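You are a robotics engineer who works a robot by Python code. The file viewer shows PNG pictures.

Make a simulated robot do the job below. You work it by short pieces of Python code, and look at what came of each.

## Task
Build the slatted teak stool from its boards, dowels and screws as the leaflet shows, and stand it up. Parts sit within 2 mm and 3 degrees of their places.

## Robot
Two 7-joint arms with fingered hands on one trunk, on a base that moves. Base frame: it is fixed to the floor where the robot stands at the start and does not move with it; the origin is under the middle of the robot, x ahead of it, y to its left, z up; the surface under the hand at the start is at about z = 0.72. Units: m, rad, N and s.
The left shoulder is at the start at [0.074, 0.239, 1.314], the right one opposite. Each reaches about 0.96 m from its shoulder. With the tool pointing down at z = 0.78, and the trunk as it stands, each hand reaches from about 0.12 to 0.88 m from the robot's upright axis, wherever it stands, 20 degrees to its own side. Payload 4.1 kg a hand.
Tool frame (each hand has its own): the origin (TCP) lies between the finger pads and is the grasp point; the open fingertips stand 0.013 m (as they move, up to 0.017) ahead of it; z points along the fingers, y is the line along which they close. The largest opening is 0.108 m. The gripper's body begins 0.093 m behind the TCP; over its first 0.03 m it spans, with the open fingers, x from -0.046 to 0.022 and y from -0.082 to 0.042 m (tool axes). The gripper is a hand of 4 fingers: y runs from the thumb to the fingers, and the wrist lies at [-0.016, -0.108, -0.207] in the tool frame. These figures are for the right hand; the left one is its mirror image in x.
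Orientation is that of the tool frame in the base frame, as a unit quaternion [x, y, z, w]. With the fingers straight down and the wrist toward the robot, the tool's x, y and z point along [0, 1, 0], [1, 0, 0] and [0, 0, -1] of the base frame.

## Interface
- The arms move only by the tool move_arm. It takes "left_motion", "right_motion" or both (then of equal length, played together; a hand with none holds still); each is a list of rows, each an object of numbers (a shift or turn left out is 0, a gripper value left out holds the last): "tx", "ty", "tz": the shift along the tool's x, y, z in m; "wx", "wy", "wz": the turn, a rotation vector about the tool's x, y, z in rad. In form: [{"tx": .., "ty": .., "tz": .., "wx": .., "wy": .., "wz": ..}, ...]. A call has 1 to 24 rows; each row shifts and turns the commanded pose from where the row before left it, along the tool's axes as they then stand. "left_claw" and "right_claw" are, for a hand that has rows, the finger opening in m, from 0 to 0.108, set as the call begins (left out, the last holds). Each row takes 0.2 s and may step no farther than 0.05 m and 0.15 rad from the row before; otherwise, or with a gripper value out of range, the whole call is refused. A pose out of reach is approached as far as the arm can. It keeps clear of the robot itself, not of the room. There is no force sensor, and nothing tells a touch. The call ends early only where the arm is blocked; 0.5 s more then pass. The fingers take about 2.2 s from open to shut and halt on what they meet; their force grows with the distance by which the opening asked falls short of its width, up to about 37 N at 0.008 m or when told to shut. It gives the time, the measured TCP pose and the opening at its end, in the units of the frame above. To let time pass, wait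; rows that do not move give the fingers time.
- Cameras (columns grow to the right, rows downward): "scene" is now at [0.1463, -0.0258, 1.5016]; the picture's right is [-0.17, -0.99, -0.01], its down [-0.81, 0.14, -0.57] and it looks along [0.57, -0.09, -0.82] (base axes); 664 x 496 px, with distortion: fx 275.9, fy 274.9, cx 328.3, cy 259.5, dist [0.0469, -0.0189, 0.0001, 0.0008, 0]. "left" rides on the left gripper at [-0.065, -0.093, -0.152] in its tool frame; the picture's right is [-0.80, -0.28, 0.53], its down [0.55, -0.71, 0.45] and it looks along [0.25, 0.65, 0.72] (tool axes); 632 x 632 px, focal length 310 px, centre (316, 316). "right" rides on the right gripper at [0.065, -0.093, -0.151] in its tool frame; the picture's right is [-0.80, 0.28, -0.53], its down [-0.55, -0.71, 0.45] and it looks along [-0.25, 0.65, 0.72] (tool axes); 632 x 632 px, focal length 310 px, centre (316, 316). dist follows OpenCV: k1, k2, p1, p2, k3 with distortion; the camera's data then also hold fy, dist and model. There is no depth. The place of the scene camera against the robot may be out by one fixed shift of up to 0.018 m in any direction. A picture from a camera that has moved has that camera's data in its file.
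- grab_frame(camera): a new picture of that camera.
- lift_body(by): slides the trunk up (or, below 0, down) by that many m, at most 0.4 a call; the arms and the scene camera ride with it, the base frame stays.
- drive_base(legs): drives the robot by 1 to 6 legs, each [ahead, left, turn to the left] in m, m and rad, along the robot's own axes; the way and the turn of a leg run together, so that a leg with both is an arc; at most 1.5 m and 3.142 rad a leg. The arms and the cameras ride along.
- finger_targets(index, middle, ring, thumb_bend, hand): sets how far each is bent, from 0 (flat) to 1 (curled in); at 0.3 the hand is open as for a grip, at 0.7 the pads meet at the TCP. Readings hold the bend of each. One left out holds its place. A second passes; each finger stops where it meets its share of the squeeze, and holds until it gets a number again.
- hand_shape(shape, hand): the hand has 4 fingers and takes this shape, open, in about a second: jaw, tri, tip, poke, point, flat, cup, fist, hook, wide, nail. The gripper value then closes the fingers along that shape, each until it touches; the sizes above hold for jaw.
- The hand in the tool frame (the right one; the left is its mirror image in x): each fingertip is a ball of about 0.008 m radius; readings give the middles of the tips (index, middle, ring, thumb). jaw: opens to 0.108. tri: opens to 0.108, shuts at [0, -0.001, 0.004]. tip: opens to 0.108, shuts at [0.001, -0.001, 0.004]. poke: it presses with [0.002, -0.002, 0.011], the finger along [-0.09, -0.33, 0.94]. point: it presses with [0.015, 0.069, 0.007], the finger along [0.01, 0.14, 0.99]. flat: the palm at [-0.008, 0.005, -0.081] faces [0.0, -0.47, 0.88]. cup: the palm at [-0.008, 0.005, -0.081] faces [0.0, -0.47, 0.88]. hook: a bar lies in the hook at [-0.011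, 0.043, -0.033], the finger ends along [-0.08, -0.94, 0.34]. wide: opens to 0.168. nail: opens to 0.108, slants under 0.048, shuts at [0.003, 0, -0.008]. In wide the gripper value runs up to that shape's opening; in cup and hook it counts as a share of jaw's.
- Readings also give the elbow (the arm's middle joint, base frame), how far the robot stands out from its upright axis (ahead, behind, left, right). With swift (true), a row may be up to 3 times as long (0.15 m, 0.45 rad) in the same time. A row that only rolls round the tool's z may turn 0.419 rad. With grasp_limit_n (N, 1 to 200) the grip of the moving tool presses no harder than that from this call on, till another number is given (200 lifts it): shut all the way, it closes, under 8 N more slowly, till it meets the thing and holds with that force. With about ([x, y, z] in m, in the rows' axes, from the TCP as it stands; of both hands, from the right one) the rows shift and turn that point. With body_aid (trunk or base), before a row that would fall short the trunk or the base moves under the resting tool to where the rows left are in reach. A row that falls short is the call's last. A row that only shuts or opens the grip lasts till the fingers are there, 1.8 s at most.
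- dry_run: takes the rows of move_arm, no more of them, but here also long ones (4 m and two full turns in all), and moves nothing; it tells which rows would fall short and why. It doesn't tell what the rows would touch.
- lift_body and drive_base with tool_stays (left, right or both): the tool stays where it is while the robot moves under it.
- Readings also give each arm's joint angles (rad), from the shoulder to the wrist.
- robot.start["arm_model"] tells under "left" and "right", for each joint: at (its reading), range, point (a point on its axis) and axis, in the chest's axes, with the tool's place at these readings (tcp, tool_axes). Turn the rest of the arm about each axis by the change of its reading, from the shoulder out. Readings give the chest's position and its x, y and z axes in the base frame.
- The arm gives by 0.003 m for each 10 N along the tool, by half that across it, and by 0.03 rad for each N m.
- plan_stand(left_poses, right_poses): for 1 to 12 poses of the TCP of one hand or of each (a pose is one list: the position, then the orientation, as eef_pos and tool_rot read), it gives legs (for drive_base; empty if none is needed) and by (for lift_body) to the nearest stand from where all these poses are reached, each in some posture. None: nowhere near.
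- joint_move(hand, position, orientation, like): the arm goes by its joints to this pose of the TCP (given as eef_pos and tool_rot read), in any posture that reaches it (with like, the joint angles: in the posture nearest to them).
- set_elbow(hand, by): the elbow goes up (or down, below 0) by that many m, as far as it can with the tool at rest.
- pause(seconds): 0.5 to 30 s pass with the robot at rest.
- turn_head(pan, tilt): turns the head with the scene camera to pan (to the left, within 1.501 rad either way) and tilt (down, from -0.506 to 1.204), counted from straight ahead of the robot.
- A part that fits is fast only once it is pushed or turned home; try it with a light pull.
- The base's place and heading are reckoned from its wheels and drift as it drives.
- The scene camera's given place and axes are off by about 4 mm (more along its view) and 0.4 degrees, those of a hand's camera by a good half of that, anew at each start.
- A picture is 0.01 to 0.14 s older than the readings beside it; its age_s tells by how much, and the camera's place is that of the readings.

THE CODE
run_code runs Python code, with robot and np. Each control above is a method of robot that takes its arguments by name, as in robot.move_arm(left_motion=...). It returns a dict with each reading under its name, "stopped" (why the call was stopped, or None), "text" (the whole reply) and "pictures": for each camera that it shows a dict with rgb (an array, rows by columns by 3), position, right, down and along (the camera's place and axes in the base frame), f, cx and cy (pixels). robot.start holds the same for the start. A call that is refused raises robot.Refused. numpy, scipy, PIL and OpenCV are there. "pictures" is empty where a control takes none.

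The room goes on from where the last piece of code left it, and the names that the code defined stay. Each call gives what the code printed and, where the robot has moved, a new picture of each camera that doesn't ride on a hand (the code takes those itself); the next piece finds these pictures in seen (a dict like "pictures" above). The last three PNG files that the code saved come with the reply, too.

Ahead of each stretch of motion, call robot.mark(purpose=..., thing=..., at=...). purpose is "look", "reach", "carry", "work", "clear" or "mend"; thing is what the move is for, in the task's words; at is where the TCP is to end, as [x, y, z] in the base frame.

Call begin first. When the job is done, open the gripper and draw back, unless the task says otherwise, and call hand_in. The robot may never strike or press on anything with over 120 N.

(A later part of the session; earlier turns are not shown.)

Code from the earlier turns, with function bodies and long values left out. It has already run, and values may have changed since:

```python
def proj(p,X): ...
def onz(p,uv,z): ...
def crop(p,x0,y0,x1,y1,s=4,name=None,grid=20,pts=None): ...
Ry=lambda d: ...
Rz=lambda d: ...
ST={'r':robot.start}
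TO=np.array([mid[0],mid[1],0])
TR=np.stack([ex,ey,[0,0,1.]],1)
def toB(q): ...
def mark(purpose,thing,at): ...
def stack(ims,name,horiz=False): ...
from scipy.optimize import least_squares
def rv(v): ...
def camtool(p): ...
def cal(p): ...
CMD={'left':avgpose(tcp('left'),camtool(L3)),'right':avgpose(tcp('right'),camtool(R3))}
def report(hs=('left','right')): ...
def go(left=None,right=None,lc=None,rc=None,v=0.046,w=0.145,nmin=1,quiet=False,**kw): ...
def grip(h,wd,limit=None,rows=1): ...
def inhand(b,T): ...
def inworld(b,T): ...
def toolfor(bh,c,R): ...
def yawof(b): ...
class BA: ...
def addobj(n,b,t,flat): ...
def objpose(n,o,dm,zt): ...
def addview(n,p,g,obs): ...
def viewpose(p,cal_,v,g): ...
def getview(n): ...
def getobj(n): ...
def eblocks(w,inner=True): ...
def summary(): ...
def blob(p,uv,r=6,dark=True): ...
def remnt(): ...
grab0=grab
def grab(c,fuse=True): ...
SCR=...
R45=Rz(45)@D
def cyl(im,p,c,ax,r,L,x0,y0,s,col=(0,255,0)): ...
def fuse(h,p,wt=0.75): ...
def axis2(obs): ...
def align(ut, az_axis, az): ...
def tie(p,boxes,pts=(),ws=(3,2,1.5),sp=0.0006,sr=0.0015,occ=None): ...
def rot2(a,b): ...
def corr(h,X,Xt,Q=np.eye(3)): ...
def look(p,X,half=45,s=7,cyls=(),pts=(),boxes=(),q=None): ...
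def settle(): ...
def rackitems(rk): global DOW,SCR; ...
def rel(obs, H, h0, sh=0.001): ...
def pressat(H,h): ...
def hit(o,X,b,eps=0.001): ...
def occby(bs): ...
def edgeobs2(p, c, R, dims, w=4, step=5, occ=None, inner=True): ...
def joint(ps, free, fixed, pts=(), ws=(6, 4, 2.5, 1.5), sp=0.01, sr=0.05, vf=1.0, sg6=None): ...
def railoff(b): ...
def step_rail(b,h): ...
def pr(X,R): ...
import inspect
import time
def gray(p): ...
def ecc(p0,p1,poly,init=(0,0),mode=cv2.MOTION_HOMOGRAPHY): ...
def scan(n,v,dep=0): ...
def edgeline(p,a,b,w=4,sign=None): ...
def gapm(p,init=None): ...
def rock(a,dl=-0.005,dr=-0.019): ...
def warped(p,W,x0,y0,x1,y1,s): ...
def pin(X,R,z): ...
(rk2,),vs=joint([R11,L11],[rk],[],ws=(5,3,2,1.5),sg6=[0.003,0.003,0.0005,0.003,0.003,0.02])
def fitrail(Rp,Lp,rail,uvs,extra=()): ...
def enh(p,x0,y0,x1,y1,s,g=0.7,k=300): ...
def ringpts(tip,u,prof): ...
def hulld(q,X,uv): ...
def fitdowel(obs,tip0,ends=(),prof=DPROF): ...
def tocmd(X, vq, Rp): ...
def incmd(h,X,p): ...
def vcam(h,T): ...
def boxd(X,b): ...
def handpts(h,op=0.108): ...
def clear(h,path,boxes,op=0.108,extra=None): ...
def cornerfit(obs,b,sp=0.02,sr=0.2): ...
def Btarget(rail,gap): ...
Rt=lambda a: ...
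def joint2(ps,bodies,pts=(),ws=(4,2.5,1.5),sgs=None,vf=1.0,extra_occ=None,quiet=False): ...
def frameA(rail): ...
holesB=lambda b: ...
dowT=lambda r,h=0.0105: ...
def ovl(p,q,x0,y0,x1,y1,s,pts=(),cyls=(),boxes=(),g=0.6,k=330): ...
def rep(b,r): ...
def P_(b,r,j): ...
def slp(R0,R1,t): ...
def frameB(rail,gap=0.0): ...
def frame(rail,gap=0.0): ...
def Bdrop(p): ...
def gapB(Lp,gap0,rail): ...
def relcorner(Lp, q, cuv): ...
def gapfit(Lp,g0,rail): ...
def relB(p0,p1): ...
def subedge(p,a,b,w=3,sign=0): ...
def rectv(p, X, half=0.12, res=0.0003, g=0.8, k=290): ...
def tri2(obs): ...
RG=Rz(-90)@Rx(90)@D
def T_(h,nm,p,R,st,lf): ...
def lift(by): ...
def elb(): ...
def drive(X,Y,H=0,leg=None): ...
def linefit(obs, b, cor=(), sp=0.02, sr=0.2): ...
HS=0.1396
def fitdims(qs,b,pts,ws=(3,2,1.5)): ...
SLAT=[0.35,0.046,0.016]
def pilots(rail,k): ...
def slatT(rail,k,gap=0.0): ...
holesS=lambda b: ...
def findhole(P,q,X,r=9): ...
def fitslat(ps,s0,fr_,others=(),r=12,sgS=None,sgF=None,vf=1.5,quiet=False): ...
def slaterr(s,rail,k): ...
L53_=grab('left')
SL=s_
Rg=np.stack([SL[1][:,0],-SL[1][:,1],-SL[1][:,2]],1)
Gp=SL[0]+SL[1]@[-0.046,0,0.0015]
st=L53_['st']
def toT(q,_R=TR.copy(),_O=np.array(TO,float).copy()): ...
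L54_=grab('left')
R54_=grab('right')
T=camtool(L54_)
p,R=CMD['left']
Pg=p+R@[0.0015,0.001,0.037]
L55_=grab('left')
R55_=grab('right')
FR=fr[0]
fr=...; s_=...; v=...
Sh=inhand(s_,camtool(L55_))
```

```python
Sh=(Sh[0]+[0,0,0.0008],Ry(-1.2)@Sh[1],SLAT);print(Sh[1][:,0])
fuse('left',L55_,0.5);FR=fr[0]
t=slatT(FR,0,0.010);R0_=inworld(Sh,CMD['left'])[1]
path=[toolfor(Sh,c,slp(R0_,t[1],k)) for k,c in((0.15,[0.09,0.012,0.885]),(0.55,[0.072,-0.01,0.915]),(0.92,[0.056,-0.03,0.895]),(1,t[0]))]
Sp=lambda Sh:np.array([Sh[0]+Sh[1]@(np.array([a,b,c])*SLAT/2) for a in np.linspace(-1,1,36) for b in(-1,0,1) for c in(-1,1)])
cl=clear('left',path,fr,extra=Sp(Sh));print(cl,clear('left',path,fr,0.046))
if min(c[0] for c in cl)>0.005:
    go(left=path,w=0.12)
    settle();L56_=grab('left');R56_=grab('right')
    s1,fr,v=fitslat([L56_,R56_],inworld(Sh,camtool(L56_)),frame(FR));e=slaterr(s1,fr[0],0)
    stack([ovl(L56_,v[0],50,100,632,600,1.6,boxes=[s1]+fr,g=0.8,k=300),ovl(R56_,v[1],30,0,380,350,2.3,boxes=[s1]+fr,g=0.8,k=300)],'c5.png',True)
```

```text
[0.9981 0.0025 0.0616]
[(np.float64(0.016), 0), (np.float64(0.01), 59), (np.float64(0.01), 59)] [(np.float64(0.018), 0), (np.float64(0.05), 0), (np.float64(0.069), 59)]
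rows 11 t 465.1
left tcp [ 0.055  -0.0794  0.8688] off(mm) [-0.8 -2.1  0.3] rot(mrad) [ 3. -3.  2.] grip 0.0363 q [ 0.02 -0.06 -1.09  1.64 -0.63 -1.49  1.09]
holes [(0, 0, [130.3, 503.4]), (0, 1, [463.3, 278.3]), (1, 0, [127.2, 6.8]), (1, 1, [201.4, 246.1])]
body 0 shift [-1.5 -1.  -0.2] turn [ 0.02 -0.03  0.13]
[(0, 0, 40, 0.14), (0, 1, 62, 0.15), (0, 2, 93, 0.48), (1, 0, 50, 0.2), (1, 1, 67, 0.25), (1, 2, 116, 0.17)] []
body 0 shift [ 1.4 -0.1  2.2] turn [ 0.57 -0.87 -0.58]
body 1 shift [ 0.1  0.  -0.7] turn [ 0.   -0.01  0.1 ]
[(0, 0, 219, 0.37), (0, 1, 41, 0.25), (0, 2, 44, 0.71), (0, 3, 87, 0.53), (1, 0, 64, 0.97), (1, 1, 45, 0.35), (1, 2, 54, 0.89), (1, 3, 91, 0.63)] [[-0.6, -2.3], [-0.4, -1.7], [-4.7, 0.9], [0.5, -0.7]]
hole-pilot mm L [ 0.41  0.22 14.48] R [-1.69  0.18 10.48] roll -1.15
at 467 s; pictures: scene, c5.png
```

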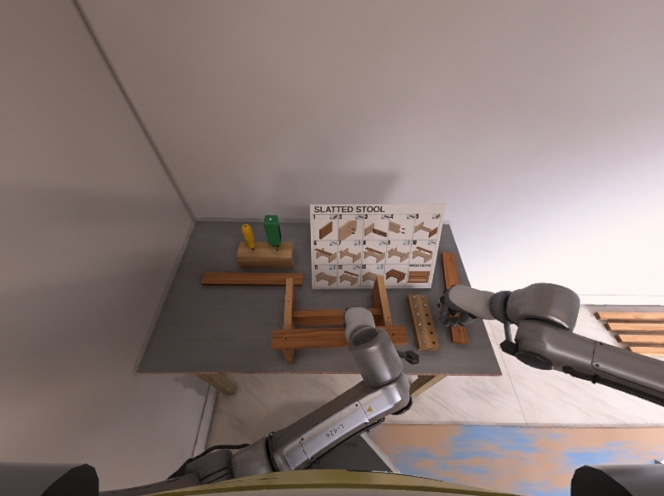

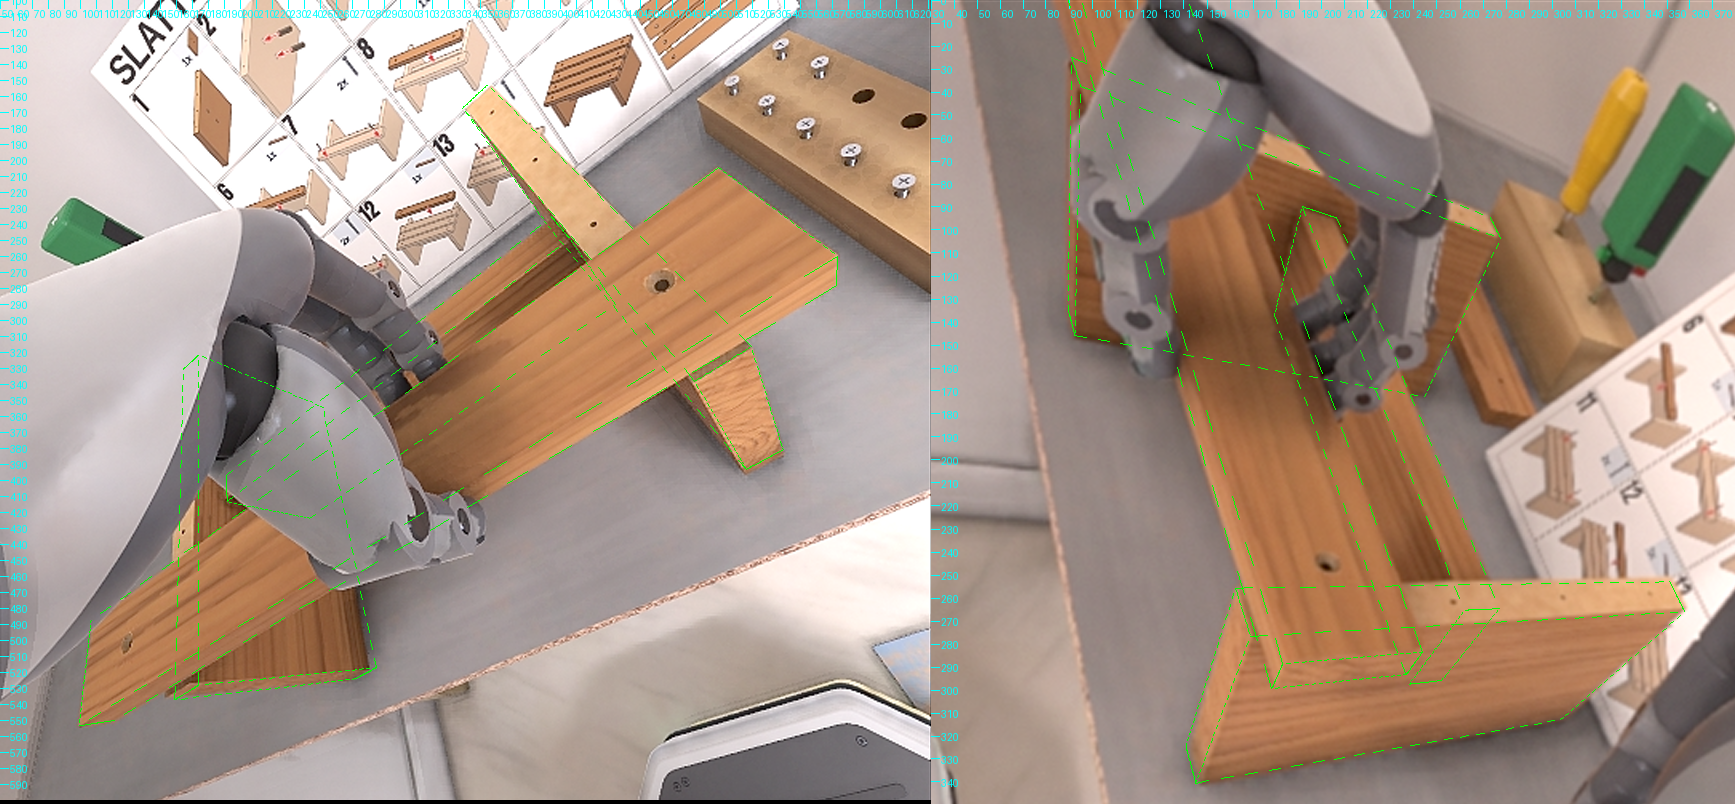

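```python
def fitslat(ps,s0,fr_,use=(),r=10,sgS=None,sgF=None,vf=1.5,quiet=False,ws=(3,2,1.4),dep=0.0024,extra_occ=()):
    pts=[];qs=[cal(p) for p in ps];H=lambda b,e:b[0]+b[1]@[(1,-1)[e]*HS,0,0.008-dep]
    for j,e in use:
        u=findhole(ps[j],qs[j],H(s0,e),r)
        if u is not None: pts.append((j,e,u))
    if not quiet: print('holes',[(j,e,np.round(u,1).tolist()) for j,e,u in pts])
    occ=(s0[0],s0[1],[0.358,0.054,0.02]);sgF=sgF or [0.004,0.004,0.0005,0.001,0.001,0.01]
    (fr_,),v=joint2(ps,[list(fr_)],ws=(4,2.5,1.5),sgs=[sgF],vf=vf,extra_occ=[occ]+list(extra_occ),quiet=True)
    c,R,d=s0;B=lambda x:(c+x[:3],rv(x[3:])@R,d);sg=np.array(sgS or [0.003]*3+[0.02,0.01,0.01]);s1=s0
    if pts:
        s=least_squares(lambda x:np.concatenate([(proj(v[j],H(B(x),e))-u)/0.6 for j,e,u in pts]+[x/sg]),np.zeros(6),x_scale=sg,loss='soft_l1');s1=B(s.x)
    P_=[(j,0,H(s1,e),u,0.6) for j,e,u in pts]
    ((s2_,),fr_),v=joint2(ps,[[s1],fr_],P_,ws=ws,sgs=[sg,sgF],vf=vf,quiet=quiet,extra_occ=extra_occ)
    return s2_,fr_,v
s1,fr,v=fitslat([L56_,R56_],inworld(Sh,camtool(L56_)),frame(FR),[(0,0),(0,1),(1,1)]);e=slaterr(s1,fr[0],0)
stack([ovl(L56_,v[0],380,180,600,420,3,boxes=[s1]+fr,g=0.8,k=300),ovl(L56_,v[0],70,400,290,580,3,boxes=[s1]+fr,g=0.8,k=300),ovl(R56_,v[1],130,180,290,350,4,boxes=[s1]+fr,g=0.8,k=300)],'c6.png',True)
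```

```text
holes [(0, 0, [130.3, 503.4]), (0, 1, [463.3, 278.3]), (1, 1, [201.4, 246.1])]
body 0 shift [ 0.7  0.3 -0.7] turn [-0.25 -0.36 -0.23]
body 1 shift [ 0. -0. -0.] turn [0.02 0.01 0.02]
[(0, 0, 252, 0.06), (0, 1, 41, 0.18), (0, 2, 73, 0.15), (0, 3, 109, 0.42), (1, 0, 114, 0.23), (1, 1, 52, 0.19), (1, 2, 69, 0.2), (1, 3, 124, 0.18)] [[1.8, -1.6], [-0.5, 0.3], [-0.1, -0.3]]
hole-pilot mm L [-1.59  0.71 10.41] R [-1.4   0.72 10.99] roll -0.6
at 467 s; pictures: c6.png
```

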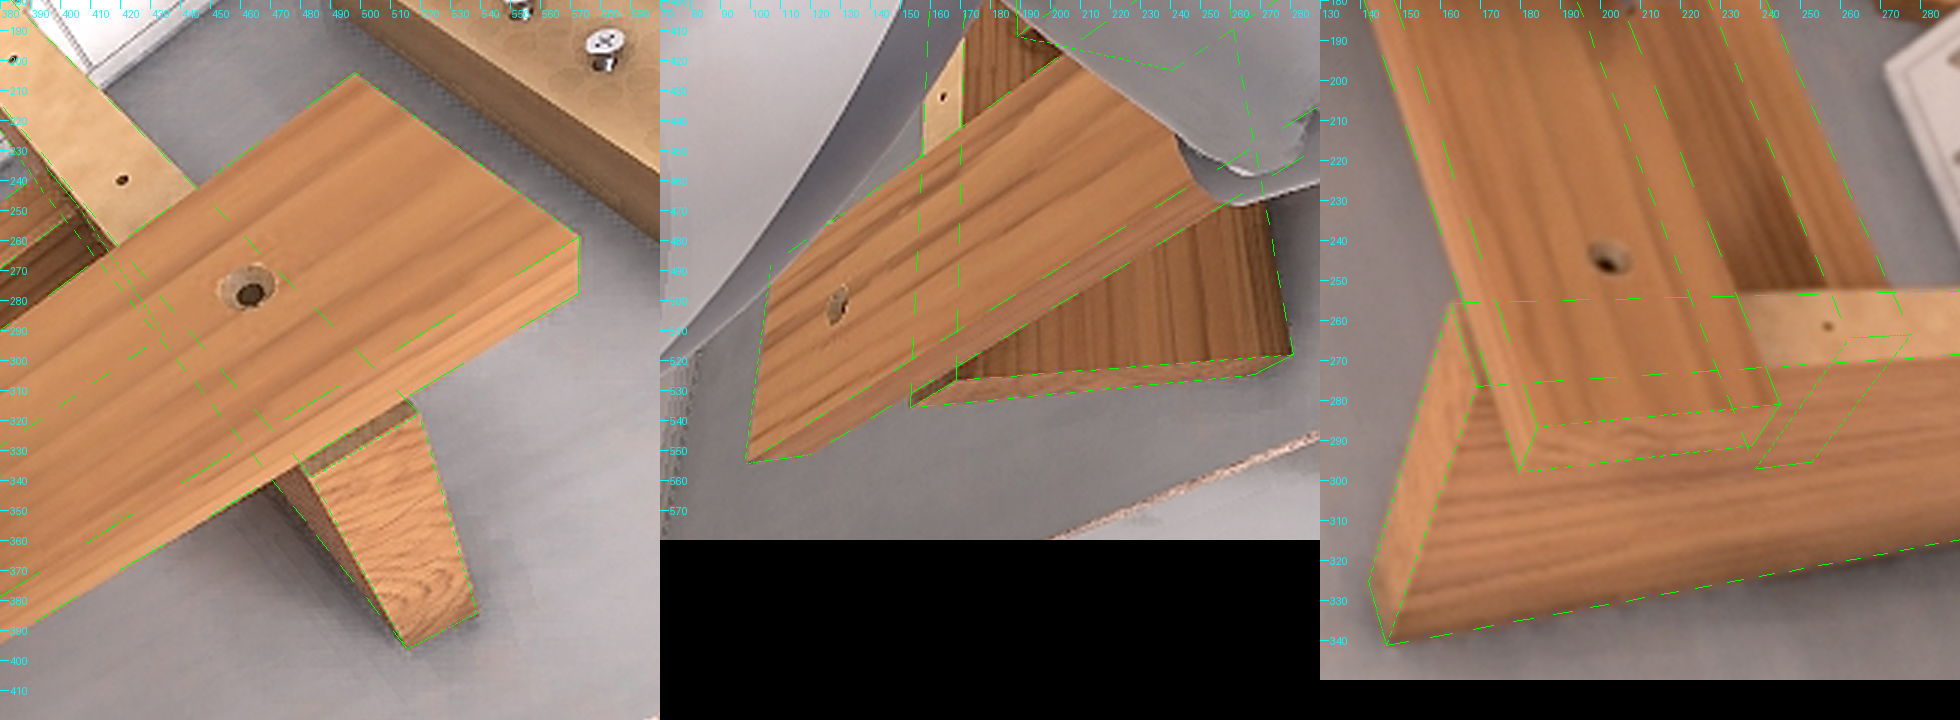

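```python
FR=fr[0];t=slatT(FR,0,0.0);Q=t[1]@s1[1].T
P1=corr('left',s1[0],t[0]+[0,0,0.004],Q);P2=corr('left',s1[0],t[0]+[0,0,0.0005],Q)
go(left=[P1,P2],nmin=5)
settle();L57_=grab('left');R57_=grab('right')
s1,fr,v=fitslat([L57_,R57_],(t[0]+[0,0,0.001],t[1],SLAT),frame(FR),[(0,1),(1,1)]);e=slaterr(s1,fr[0],0)
stack([ovl(L57_,v[0],380,180,600,420,3,boxes=[s1]+fr,g=0.8,k=300),ovl(L57_,v[0],70,400,290,580,3,boxes=[s1]+fr,g=0.8,k=300),ovl(R57_,v[1],130,180,290,350,4,boxes=[s1]+fr,g=0.8,k=300)],'c7.png',True)
```

```text
rows 5 t 471.1
left tcp [ 0.0575 -0.0794  0.8591] off(mm) [ 0.3 -1.4  0.9] rot(mrad) [ 2. -3.  2.] grip 0.0361 q [ 0.02 -0.06 -1.08  1.61 -0.62 -1.46  1.1 ]
holes [(0, 1, [462.4, 277.3]), (1, 1, [200.7, 254.9])]
body 0 shift [ 0.   0.2 -0.7] turn [-0.16 -0.27  0.1 ]
body 1 shift [ 0.1 -0.2  0.1] turn [ 0.01 -0.01  0.02]
[(0, 0, 235, 0.07), (0, 1, 47, 0.17), (0, 2, 66, 0.13), (0, 3, 109, 0.36), (1, 0, 107, 0.15), (1, 1, 56, 0.16), (1, 2, 64, 0.14), (1, 3, 126, 0.15)] [[-0.7, 0.4], [-0.2, -0.2]]
hole-pilot mm L [ 0.04  0.07 -0.27] R [0.85 0.1  0.38] roll -0.34
at 473 s; pictures: scene, c7.png
```

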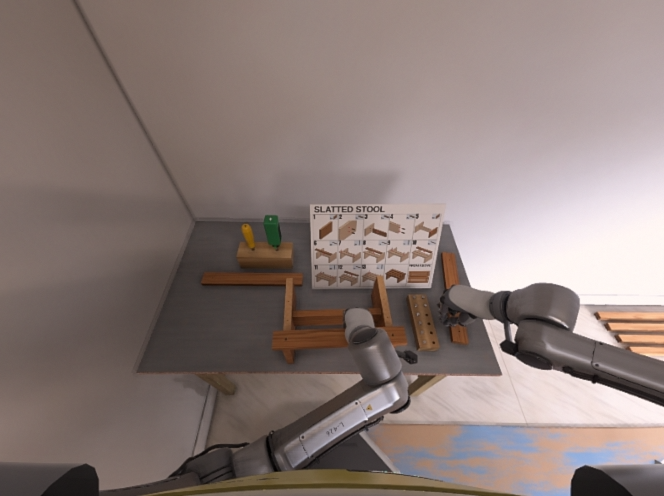

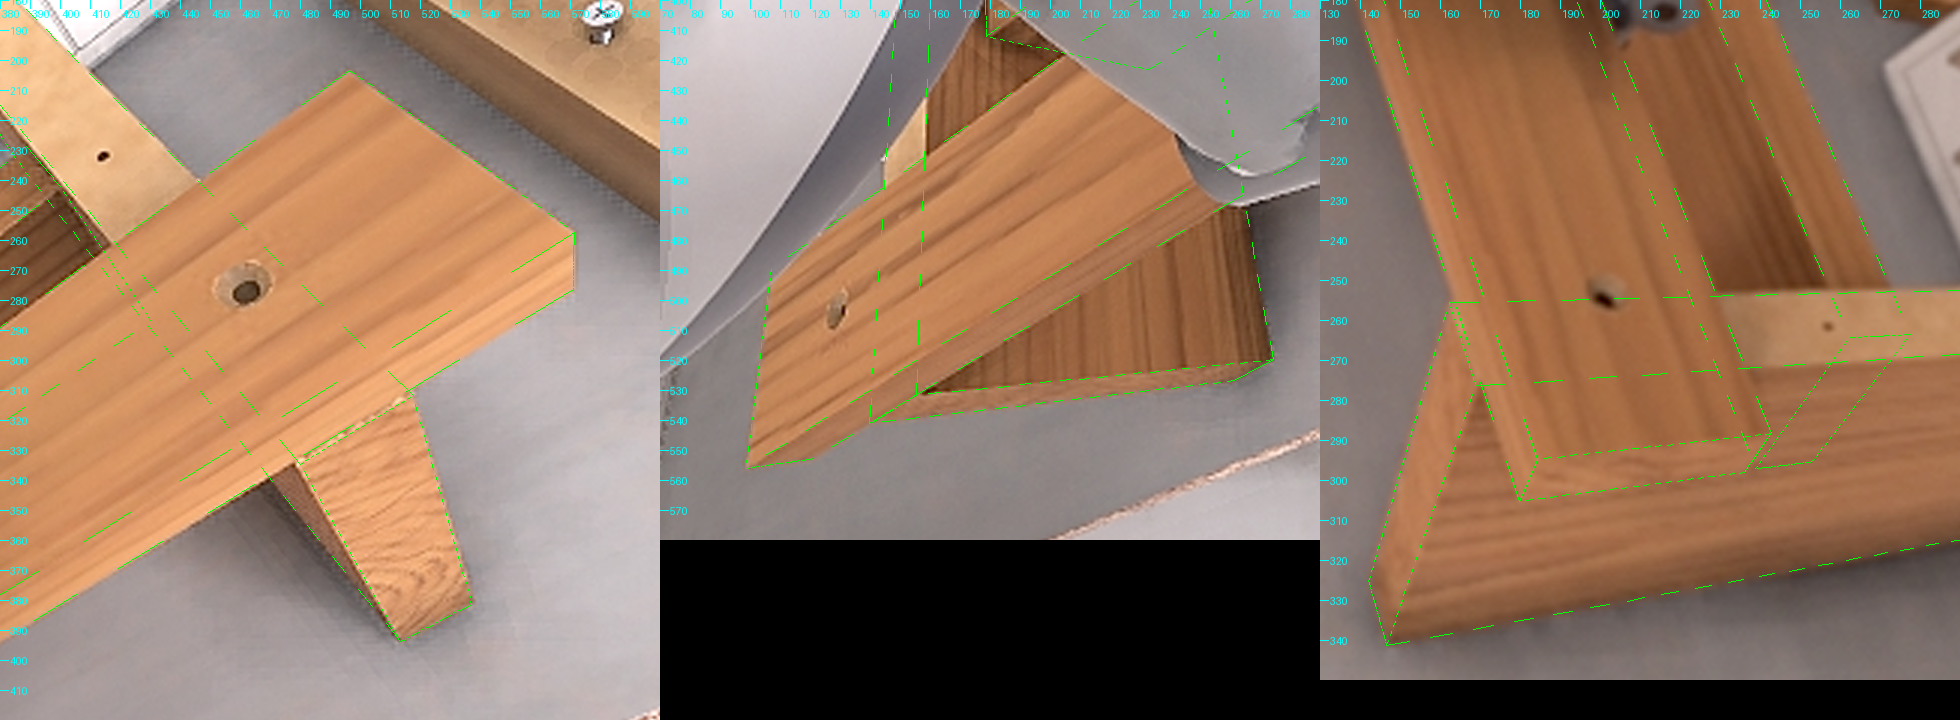

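```python
FR=fr[0]
Q=Rz(np.degrees(-0.00075/0.279))
P1=corr('left',holesS(s1)[0],holesS(s1)[0]+[0,0,-0.0006],Q)
go(left=[P1],nmin=4,grasp_limit_n=4)
time.sleep(0.5);L58_=grab('left');R58_=grab('right');print(ST['r']['left_fingertips'])
s1,fr,v=fitslat([L58_,R58_],slatT(FR,0),frame(FR),[(0,1),(1,1)]);e=slaterr(s1,fr[0],0)
```

```text
rows 4 t 476.2
left tcp [ 0.0569 -0.0787  0.8585] off(mm) [ 0.2 -0.6  0.9] rot(mrad) [ 3. -1.  5.] grip 0.0414 q [ 0.02 -0.06 -1.08  1.61 -0.62 -1.47  1.1 ]
[[-0.0095, 0.0281, 0.0043], [0.0103, 0.0293, 0.0038], [0.0268, 0.0297, -0.0002], [0.0016, -0.0305, 0.0029]]
holes [(0, 1, [463.3, 278.4]), (1, 1, [198.2, 254.5])]
body 0 shift [ 0.1  0.2 -0.1] turn [-0.03 -0.15 -0.02]
body 1 shift [ 0.1 -0.2  0.1] turn [ 0.01 -0.01  0.01]
[(0, 0, 244, 0.07), (0, 1, 46, 0.12), (0, 2, 64, 0.11), (0, 3, 108, 0.37), (1, 0, 116, 0.17), (1, 1, 56, 0.18), (1, 2, 58, 0.2), (1, 3, 122, 0.17)] [[-0.4, 0.4], [-0.2, -0.3]]
hole-pilot mm L [-1.08  0.56 -0.3 ] R [-1.01  0.56  0.47] roll -0.25
at 478 s; pictures: scene
```

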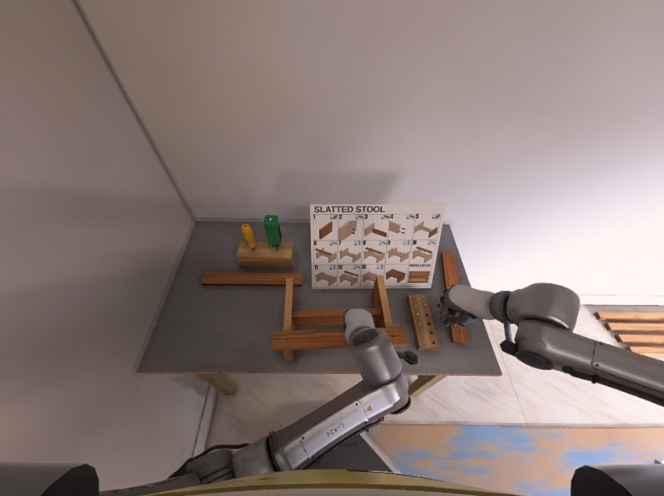

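```python
FR=fr[0];p,R=CMD['left']
go(left=[(p+[0.00115,-0.0005,0],R)],nmin=2,quiet=True)
mark('clear','slat 1',p+[0,0,0.04])
go(left=[CMD['left']],lc=0.062,nmin=3)
time.sleep(0.3);L59_=grab('left');R59_=grab('right');print(ST['r']['left_fingertips'])
s1,fr,v=fitslat([L59_,R59_],slatT(FR,0),frame(FR),[(0,1),(1,1)]);e=slaterr(s1,fr[0],0)
```

```text
rows 3 t 483.3
left tcp [ 0.0562 -0.0783  0.8571] off(mm) [-1.6  0.3 -0.5] rot(mrad) [ 4. -3.  3.] grip 0.0614 q [ 0.02 -0.06 -1.08  1.61 -0.62 -1.46  1.1 ]
[[-0.0091, 0.0377, 0.0047], [0.0099, 0.0383, 0.0038], [0.0284, 0.039, -0.0002], [0.0039, -0.039, 0.0027]]
holes [(0, 1, [464.3, 277.5]), (1, 1, [198.5, 254.0])]
body 0 shift [-0.2  0.3 -0.3] turn [ 0.01 -0.16  0.22]
body 1 shift [ 0.  -0.1  0. ] turn [0. 0. 0.]
[(0, 0, 234, 0.07), (0, 1, 45, 0.15), (0, 2, 64, 0.11), (0, 3, 113, 0.32), (1, 0, 113, 0.16), (1, 1, 48, 0.12), (1, 2, 42, 0.25), (1, 3, 123, 0.16)] [[-0.9, 0.4], [0.0, -0.1]]
hole-pilot mm L [-0.94  0.75 -0.32] R [-0.61  0.77  0.41] roll -0.29
at 485 s; pictures: scene
```

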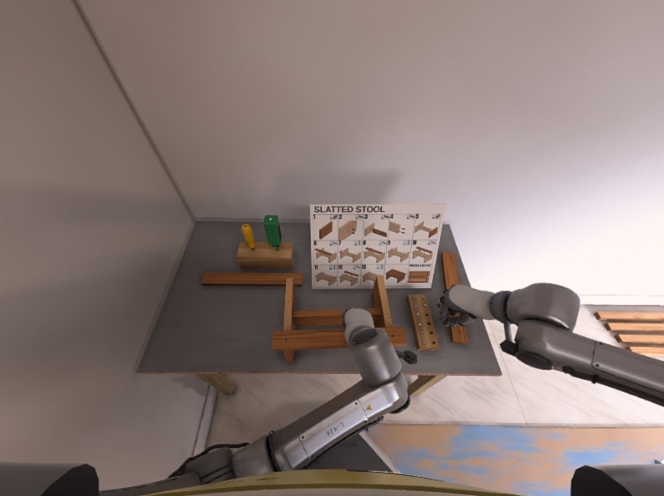

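```python
FR=fr[0];S1=s1;fuse('left',L59_,0.6)
(( rk,),),vv_=joint2([L59_,R59_],[[rk2]],ws=(6,4,2.5,1.5),sgs=[[0.005,0.005,0.0004,0.001,0.001,0.02]],vf=1.5,extra_occ=fr+[S1]);print(rk[0],yawof(rk))
cy=rackitems(rk)
V1=(np.array([0.15,0.03,0.97]),Rz(-45)@RG);p,R=CMD['left']
lp=[(p+[0,0,0.035],R),(np.array([0.08,-0.04,0.94]),slp(R,V1[1],0.25)),V1]
rp=[pin(SCR[0],R45,0.792)]
print(clear('left',lp,fr+[S1],0.062),clear('right',rp,fr+[S1,rk],0.02))
mark('reach','screw 1',pin(SCR[0],R45,0.765)[0])
go(lp,rp,rc=0.019);elb()
settle();L60_=grab('left');R60p=grab('right');fuse('right',R60p,0.7);fuse('left',L60_,0.7)
stack([look(R60p,SCR[0],45,9,cyls=cy[4:]),crop(L60_,0,0,632,632,1.3,grid=50)],'c8.png',True)
```

```text
body 0 shift [-0.5 -1.6 -0.2] turn [ 0.07 -0.01 -0.03]
[(0, 0, 93, 0.18), (1, 0, 67, 0.05)] []
[ 0.1553 -0.3077  0.7348] 0.8202494744253508
[(np.float64(0.034), 0), (np.float64(0.056), 48), (np.float64(0.068), 0), (np.float64(0.005), 0)] [(np.float64(0.099), 59), (np.float64(0.341), 59), (np.float64(0.066), 59), (np.float64(0.04), 59), (np.float64(0.03), 59)]
rows 21 t 490.8
left tcp [0.1497 0.0303 0.9695] off(mm) [-0.3  0.3 -0.5] rot(mrad) [ 1.  7. -2.] grip 0.0616 q [ 0.95  0.8  -1.84  1.49 -2.39 -0.84  1.83]
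right tcp [ 0.0822 -0.2943  0.7942] off(mm) [ 1.2 -0.5  2.2] rot(mrad) [ 6.  3. -3.] grip 0.0186 q [ 0.09  0.97 -0.98  1.82  0.54 -0.41  0.17]
elbows [0.026 0.425 1.257] [-0.236 -0.559  1.167]
at 491 s; pictures: scene, c8.png
```

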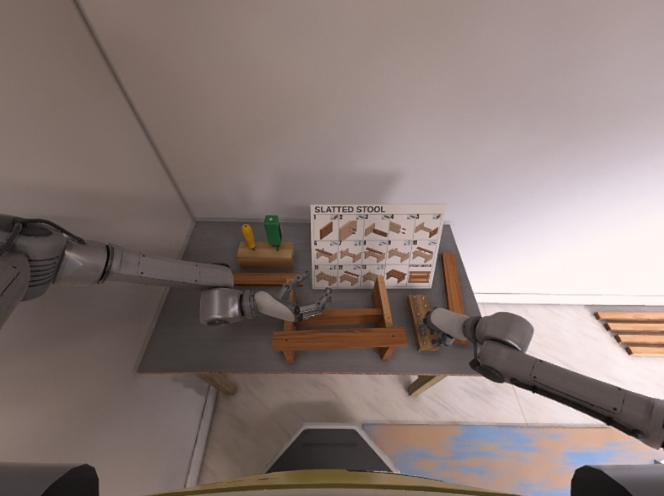

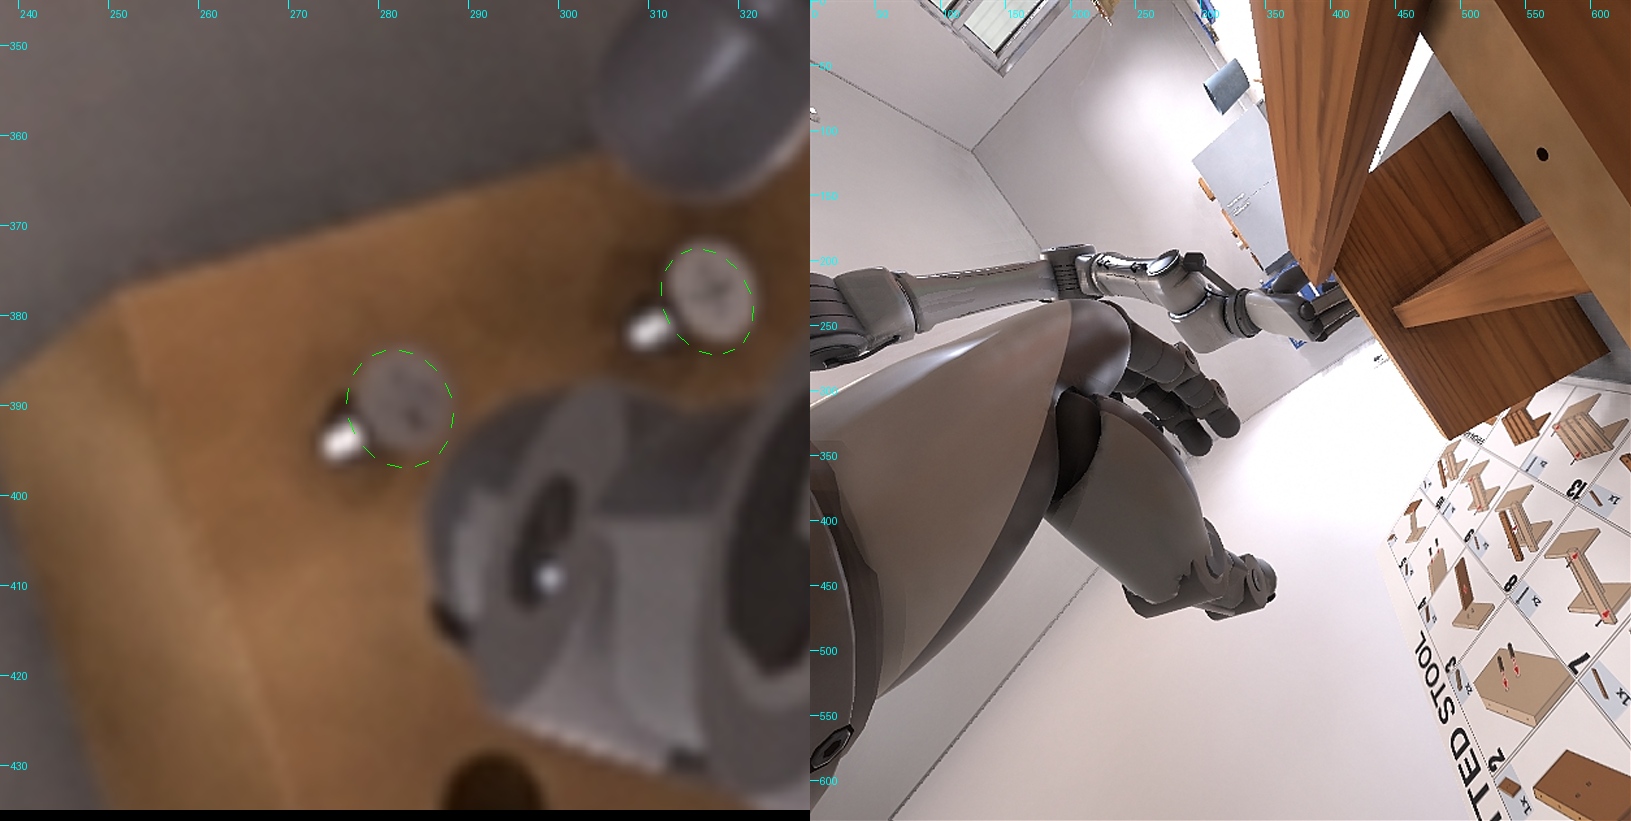

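```python
sc=onz(cal(R60p),(283,389),0.7597);print(sc,SCR[0]);sc=(2*sc+SCR[0])/3
go(right=[pin(sc,R45,0.7652)],nmin=5)
settle();R61p=grab('right');T=camtool(R61p);print(T[0],ST['r']['right_fingertips'])
enh(R61p,275,345,335,405,14,0.8,300).save('c9.png')
```

```text
[ 0.0802 -0.2929  0.7597] [ 0.0795 -0.2936  0.7597]
rows 5 t 492.2
right tcp [ 0.0808 -0.294   0.765 ] off(mm) [-0.7 -0.7 -0.2] rot(mrad) [-6. -3. -1.] grip 0.0186 q [ 0.09  0.92 -1.    1.73  0.53 -0.36  0.14]
[ 0.0805 -0.2938  0.7652] [[0.0002, 0.017, 0.0042], [-0.0097, -0.0048, -0.0497], [-0.0268, -0.008, -0.0601], [0.0005, -0.0184, 0.0035]]
at 492 s; pictures: scene, c9.png
```

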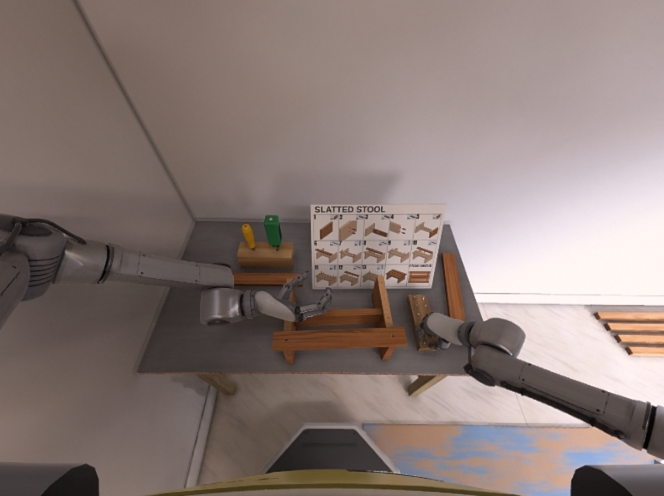

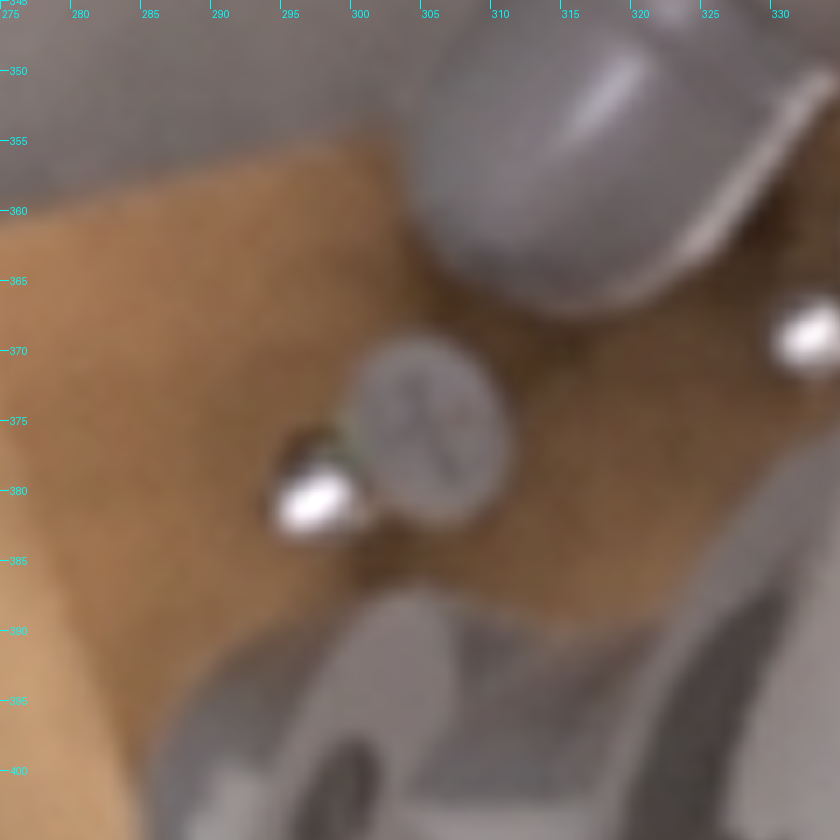

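```python
print('head in tool',T[1].T@(onz(cal(R61p),(305.4,375.6),0.7597)-T[0]))
grip('right',0.0,limit=2.5);time.sleep(0.6)
Ra=grab('right')
mark('carry','screw 1',holesS(S1)[1]+[0,0,0.02])
p,R=CMD['right']
go(right=[(p+[0,0,0.036],R)],v=0.009)
settle();Rb=grab('right');print(ST['r']['right_fingertips'])
stack([enh(Ra,265,350,325,410,13,0.8,300),enh(Rb,265,350,325,410,13,0.8,300)],'d1.png',True)
```

```text
head in tool [ 0.0018 -0.0006  0.0055]
right grip 0.0025 bend [0.67, 0.96, 0.97, 0.67] tips [[0.0009, 0.0079, 0.005], [-0.0094, -0.0036, -0.0551], [-0.027, -0.0072, -0.0638], [0.0006, -0.0116, 0.0025]]
rows 6 t 495.7
right tcp [ 0.0814 -0.2941  0.8012] off(mm) [-0.1 -0.8  0. ] rot(mrad) [-6. -3. -1.] grip 0.0 q [ 0.08  0.98 -0.97  1.84  0.52 -0.43  0.18]
[[0.0015, 0.0024, 0.0038], [-0.0089, -0.0038, -0.0519], [-0.0264, -0.0074, -0.0608], [0.001, -0.01, 0.0039]]
at 496 s; pictures: scene, d1.png
```

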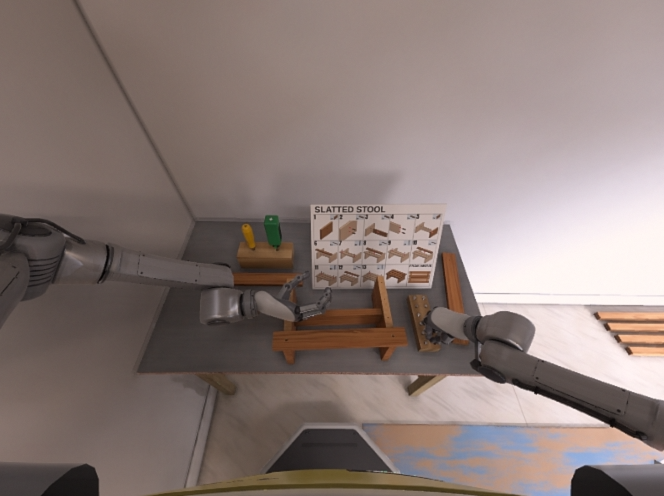

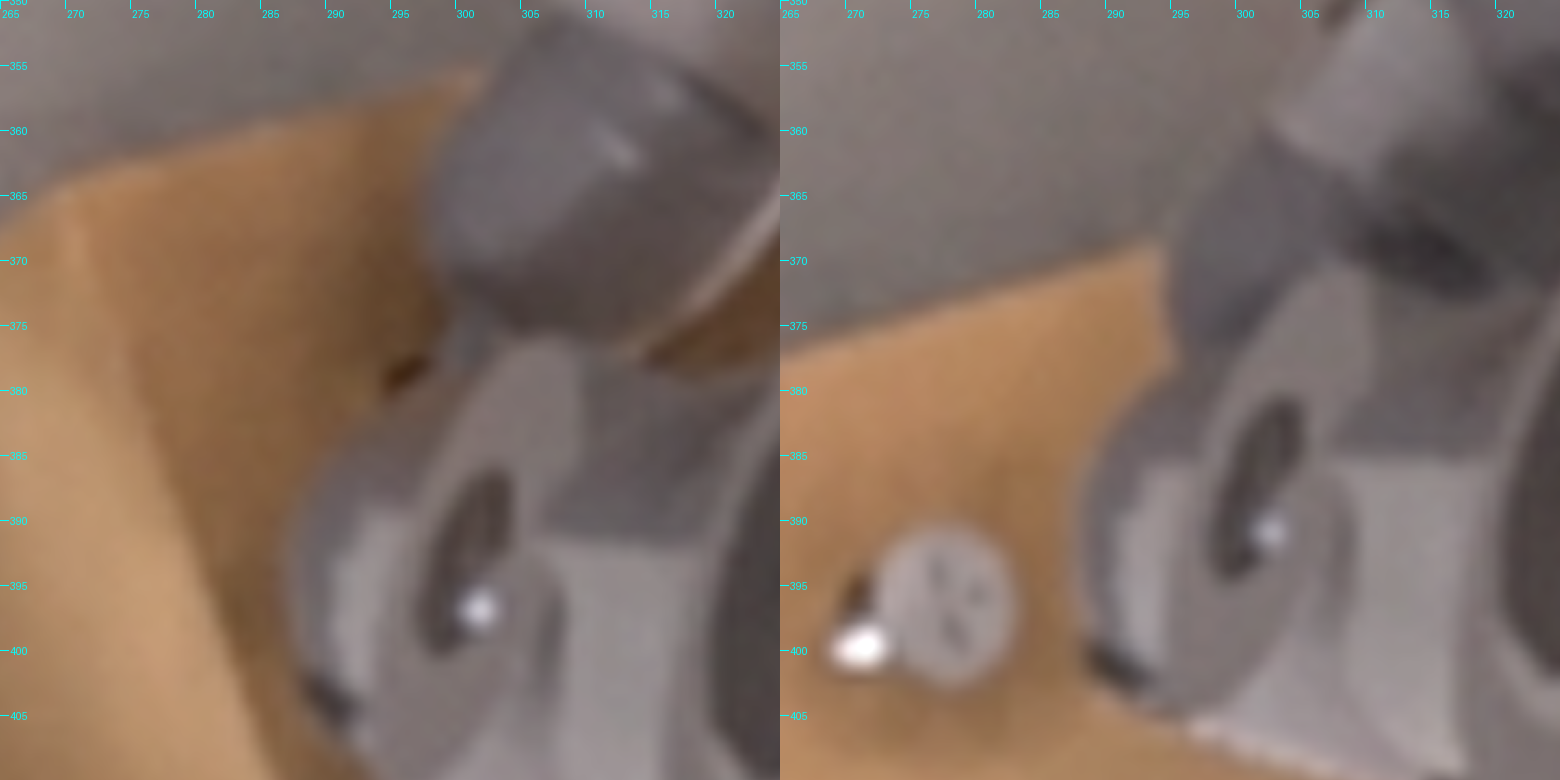

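```python
import inspect
ps_=grab('scene'); pr_=grab('right'); pl_=grab('left')
from PIL import Image
Image.fromarray(ps_['rgb']).resize((1328,992),Image.LANCZOS).save('n_scene0.png')
Image.fromarray(pr_['rgb']).resize((1264,1264),Image.LANCZOS).save('n_right0.png')
Image.fromarray(pl_['rgb']).resize((1264,1264),Image.LANCZOS).save('n_left0.png')
report()
print(type(enh(pr_,200,300,400,500,3)))
```

```text
left tcp [0.1516 0.0307 0.9693] off(mm) [ 1.2  0.3 -0.4] rot(mrad) [ 0.  2. -1.] grip 0.0616 q [ 0.96  0.8  -1.84  1.49 -2.39 -0.84  1.83]
right tcp [ 0.0814 -0.2941  0.8012] off(mm) [-0.1 -0.8  0. ] rot(mrad) [-6. -3. -1.] grip 0.0 q [ 0.08  0.98 -0.97  1.84  0.52 -0.43  0.18]
<class 'PIL.Image.Image'>
at 496 s; pictures: n_scene0.png, n_right0.png, n_left0.png
```

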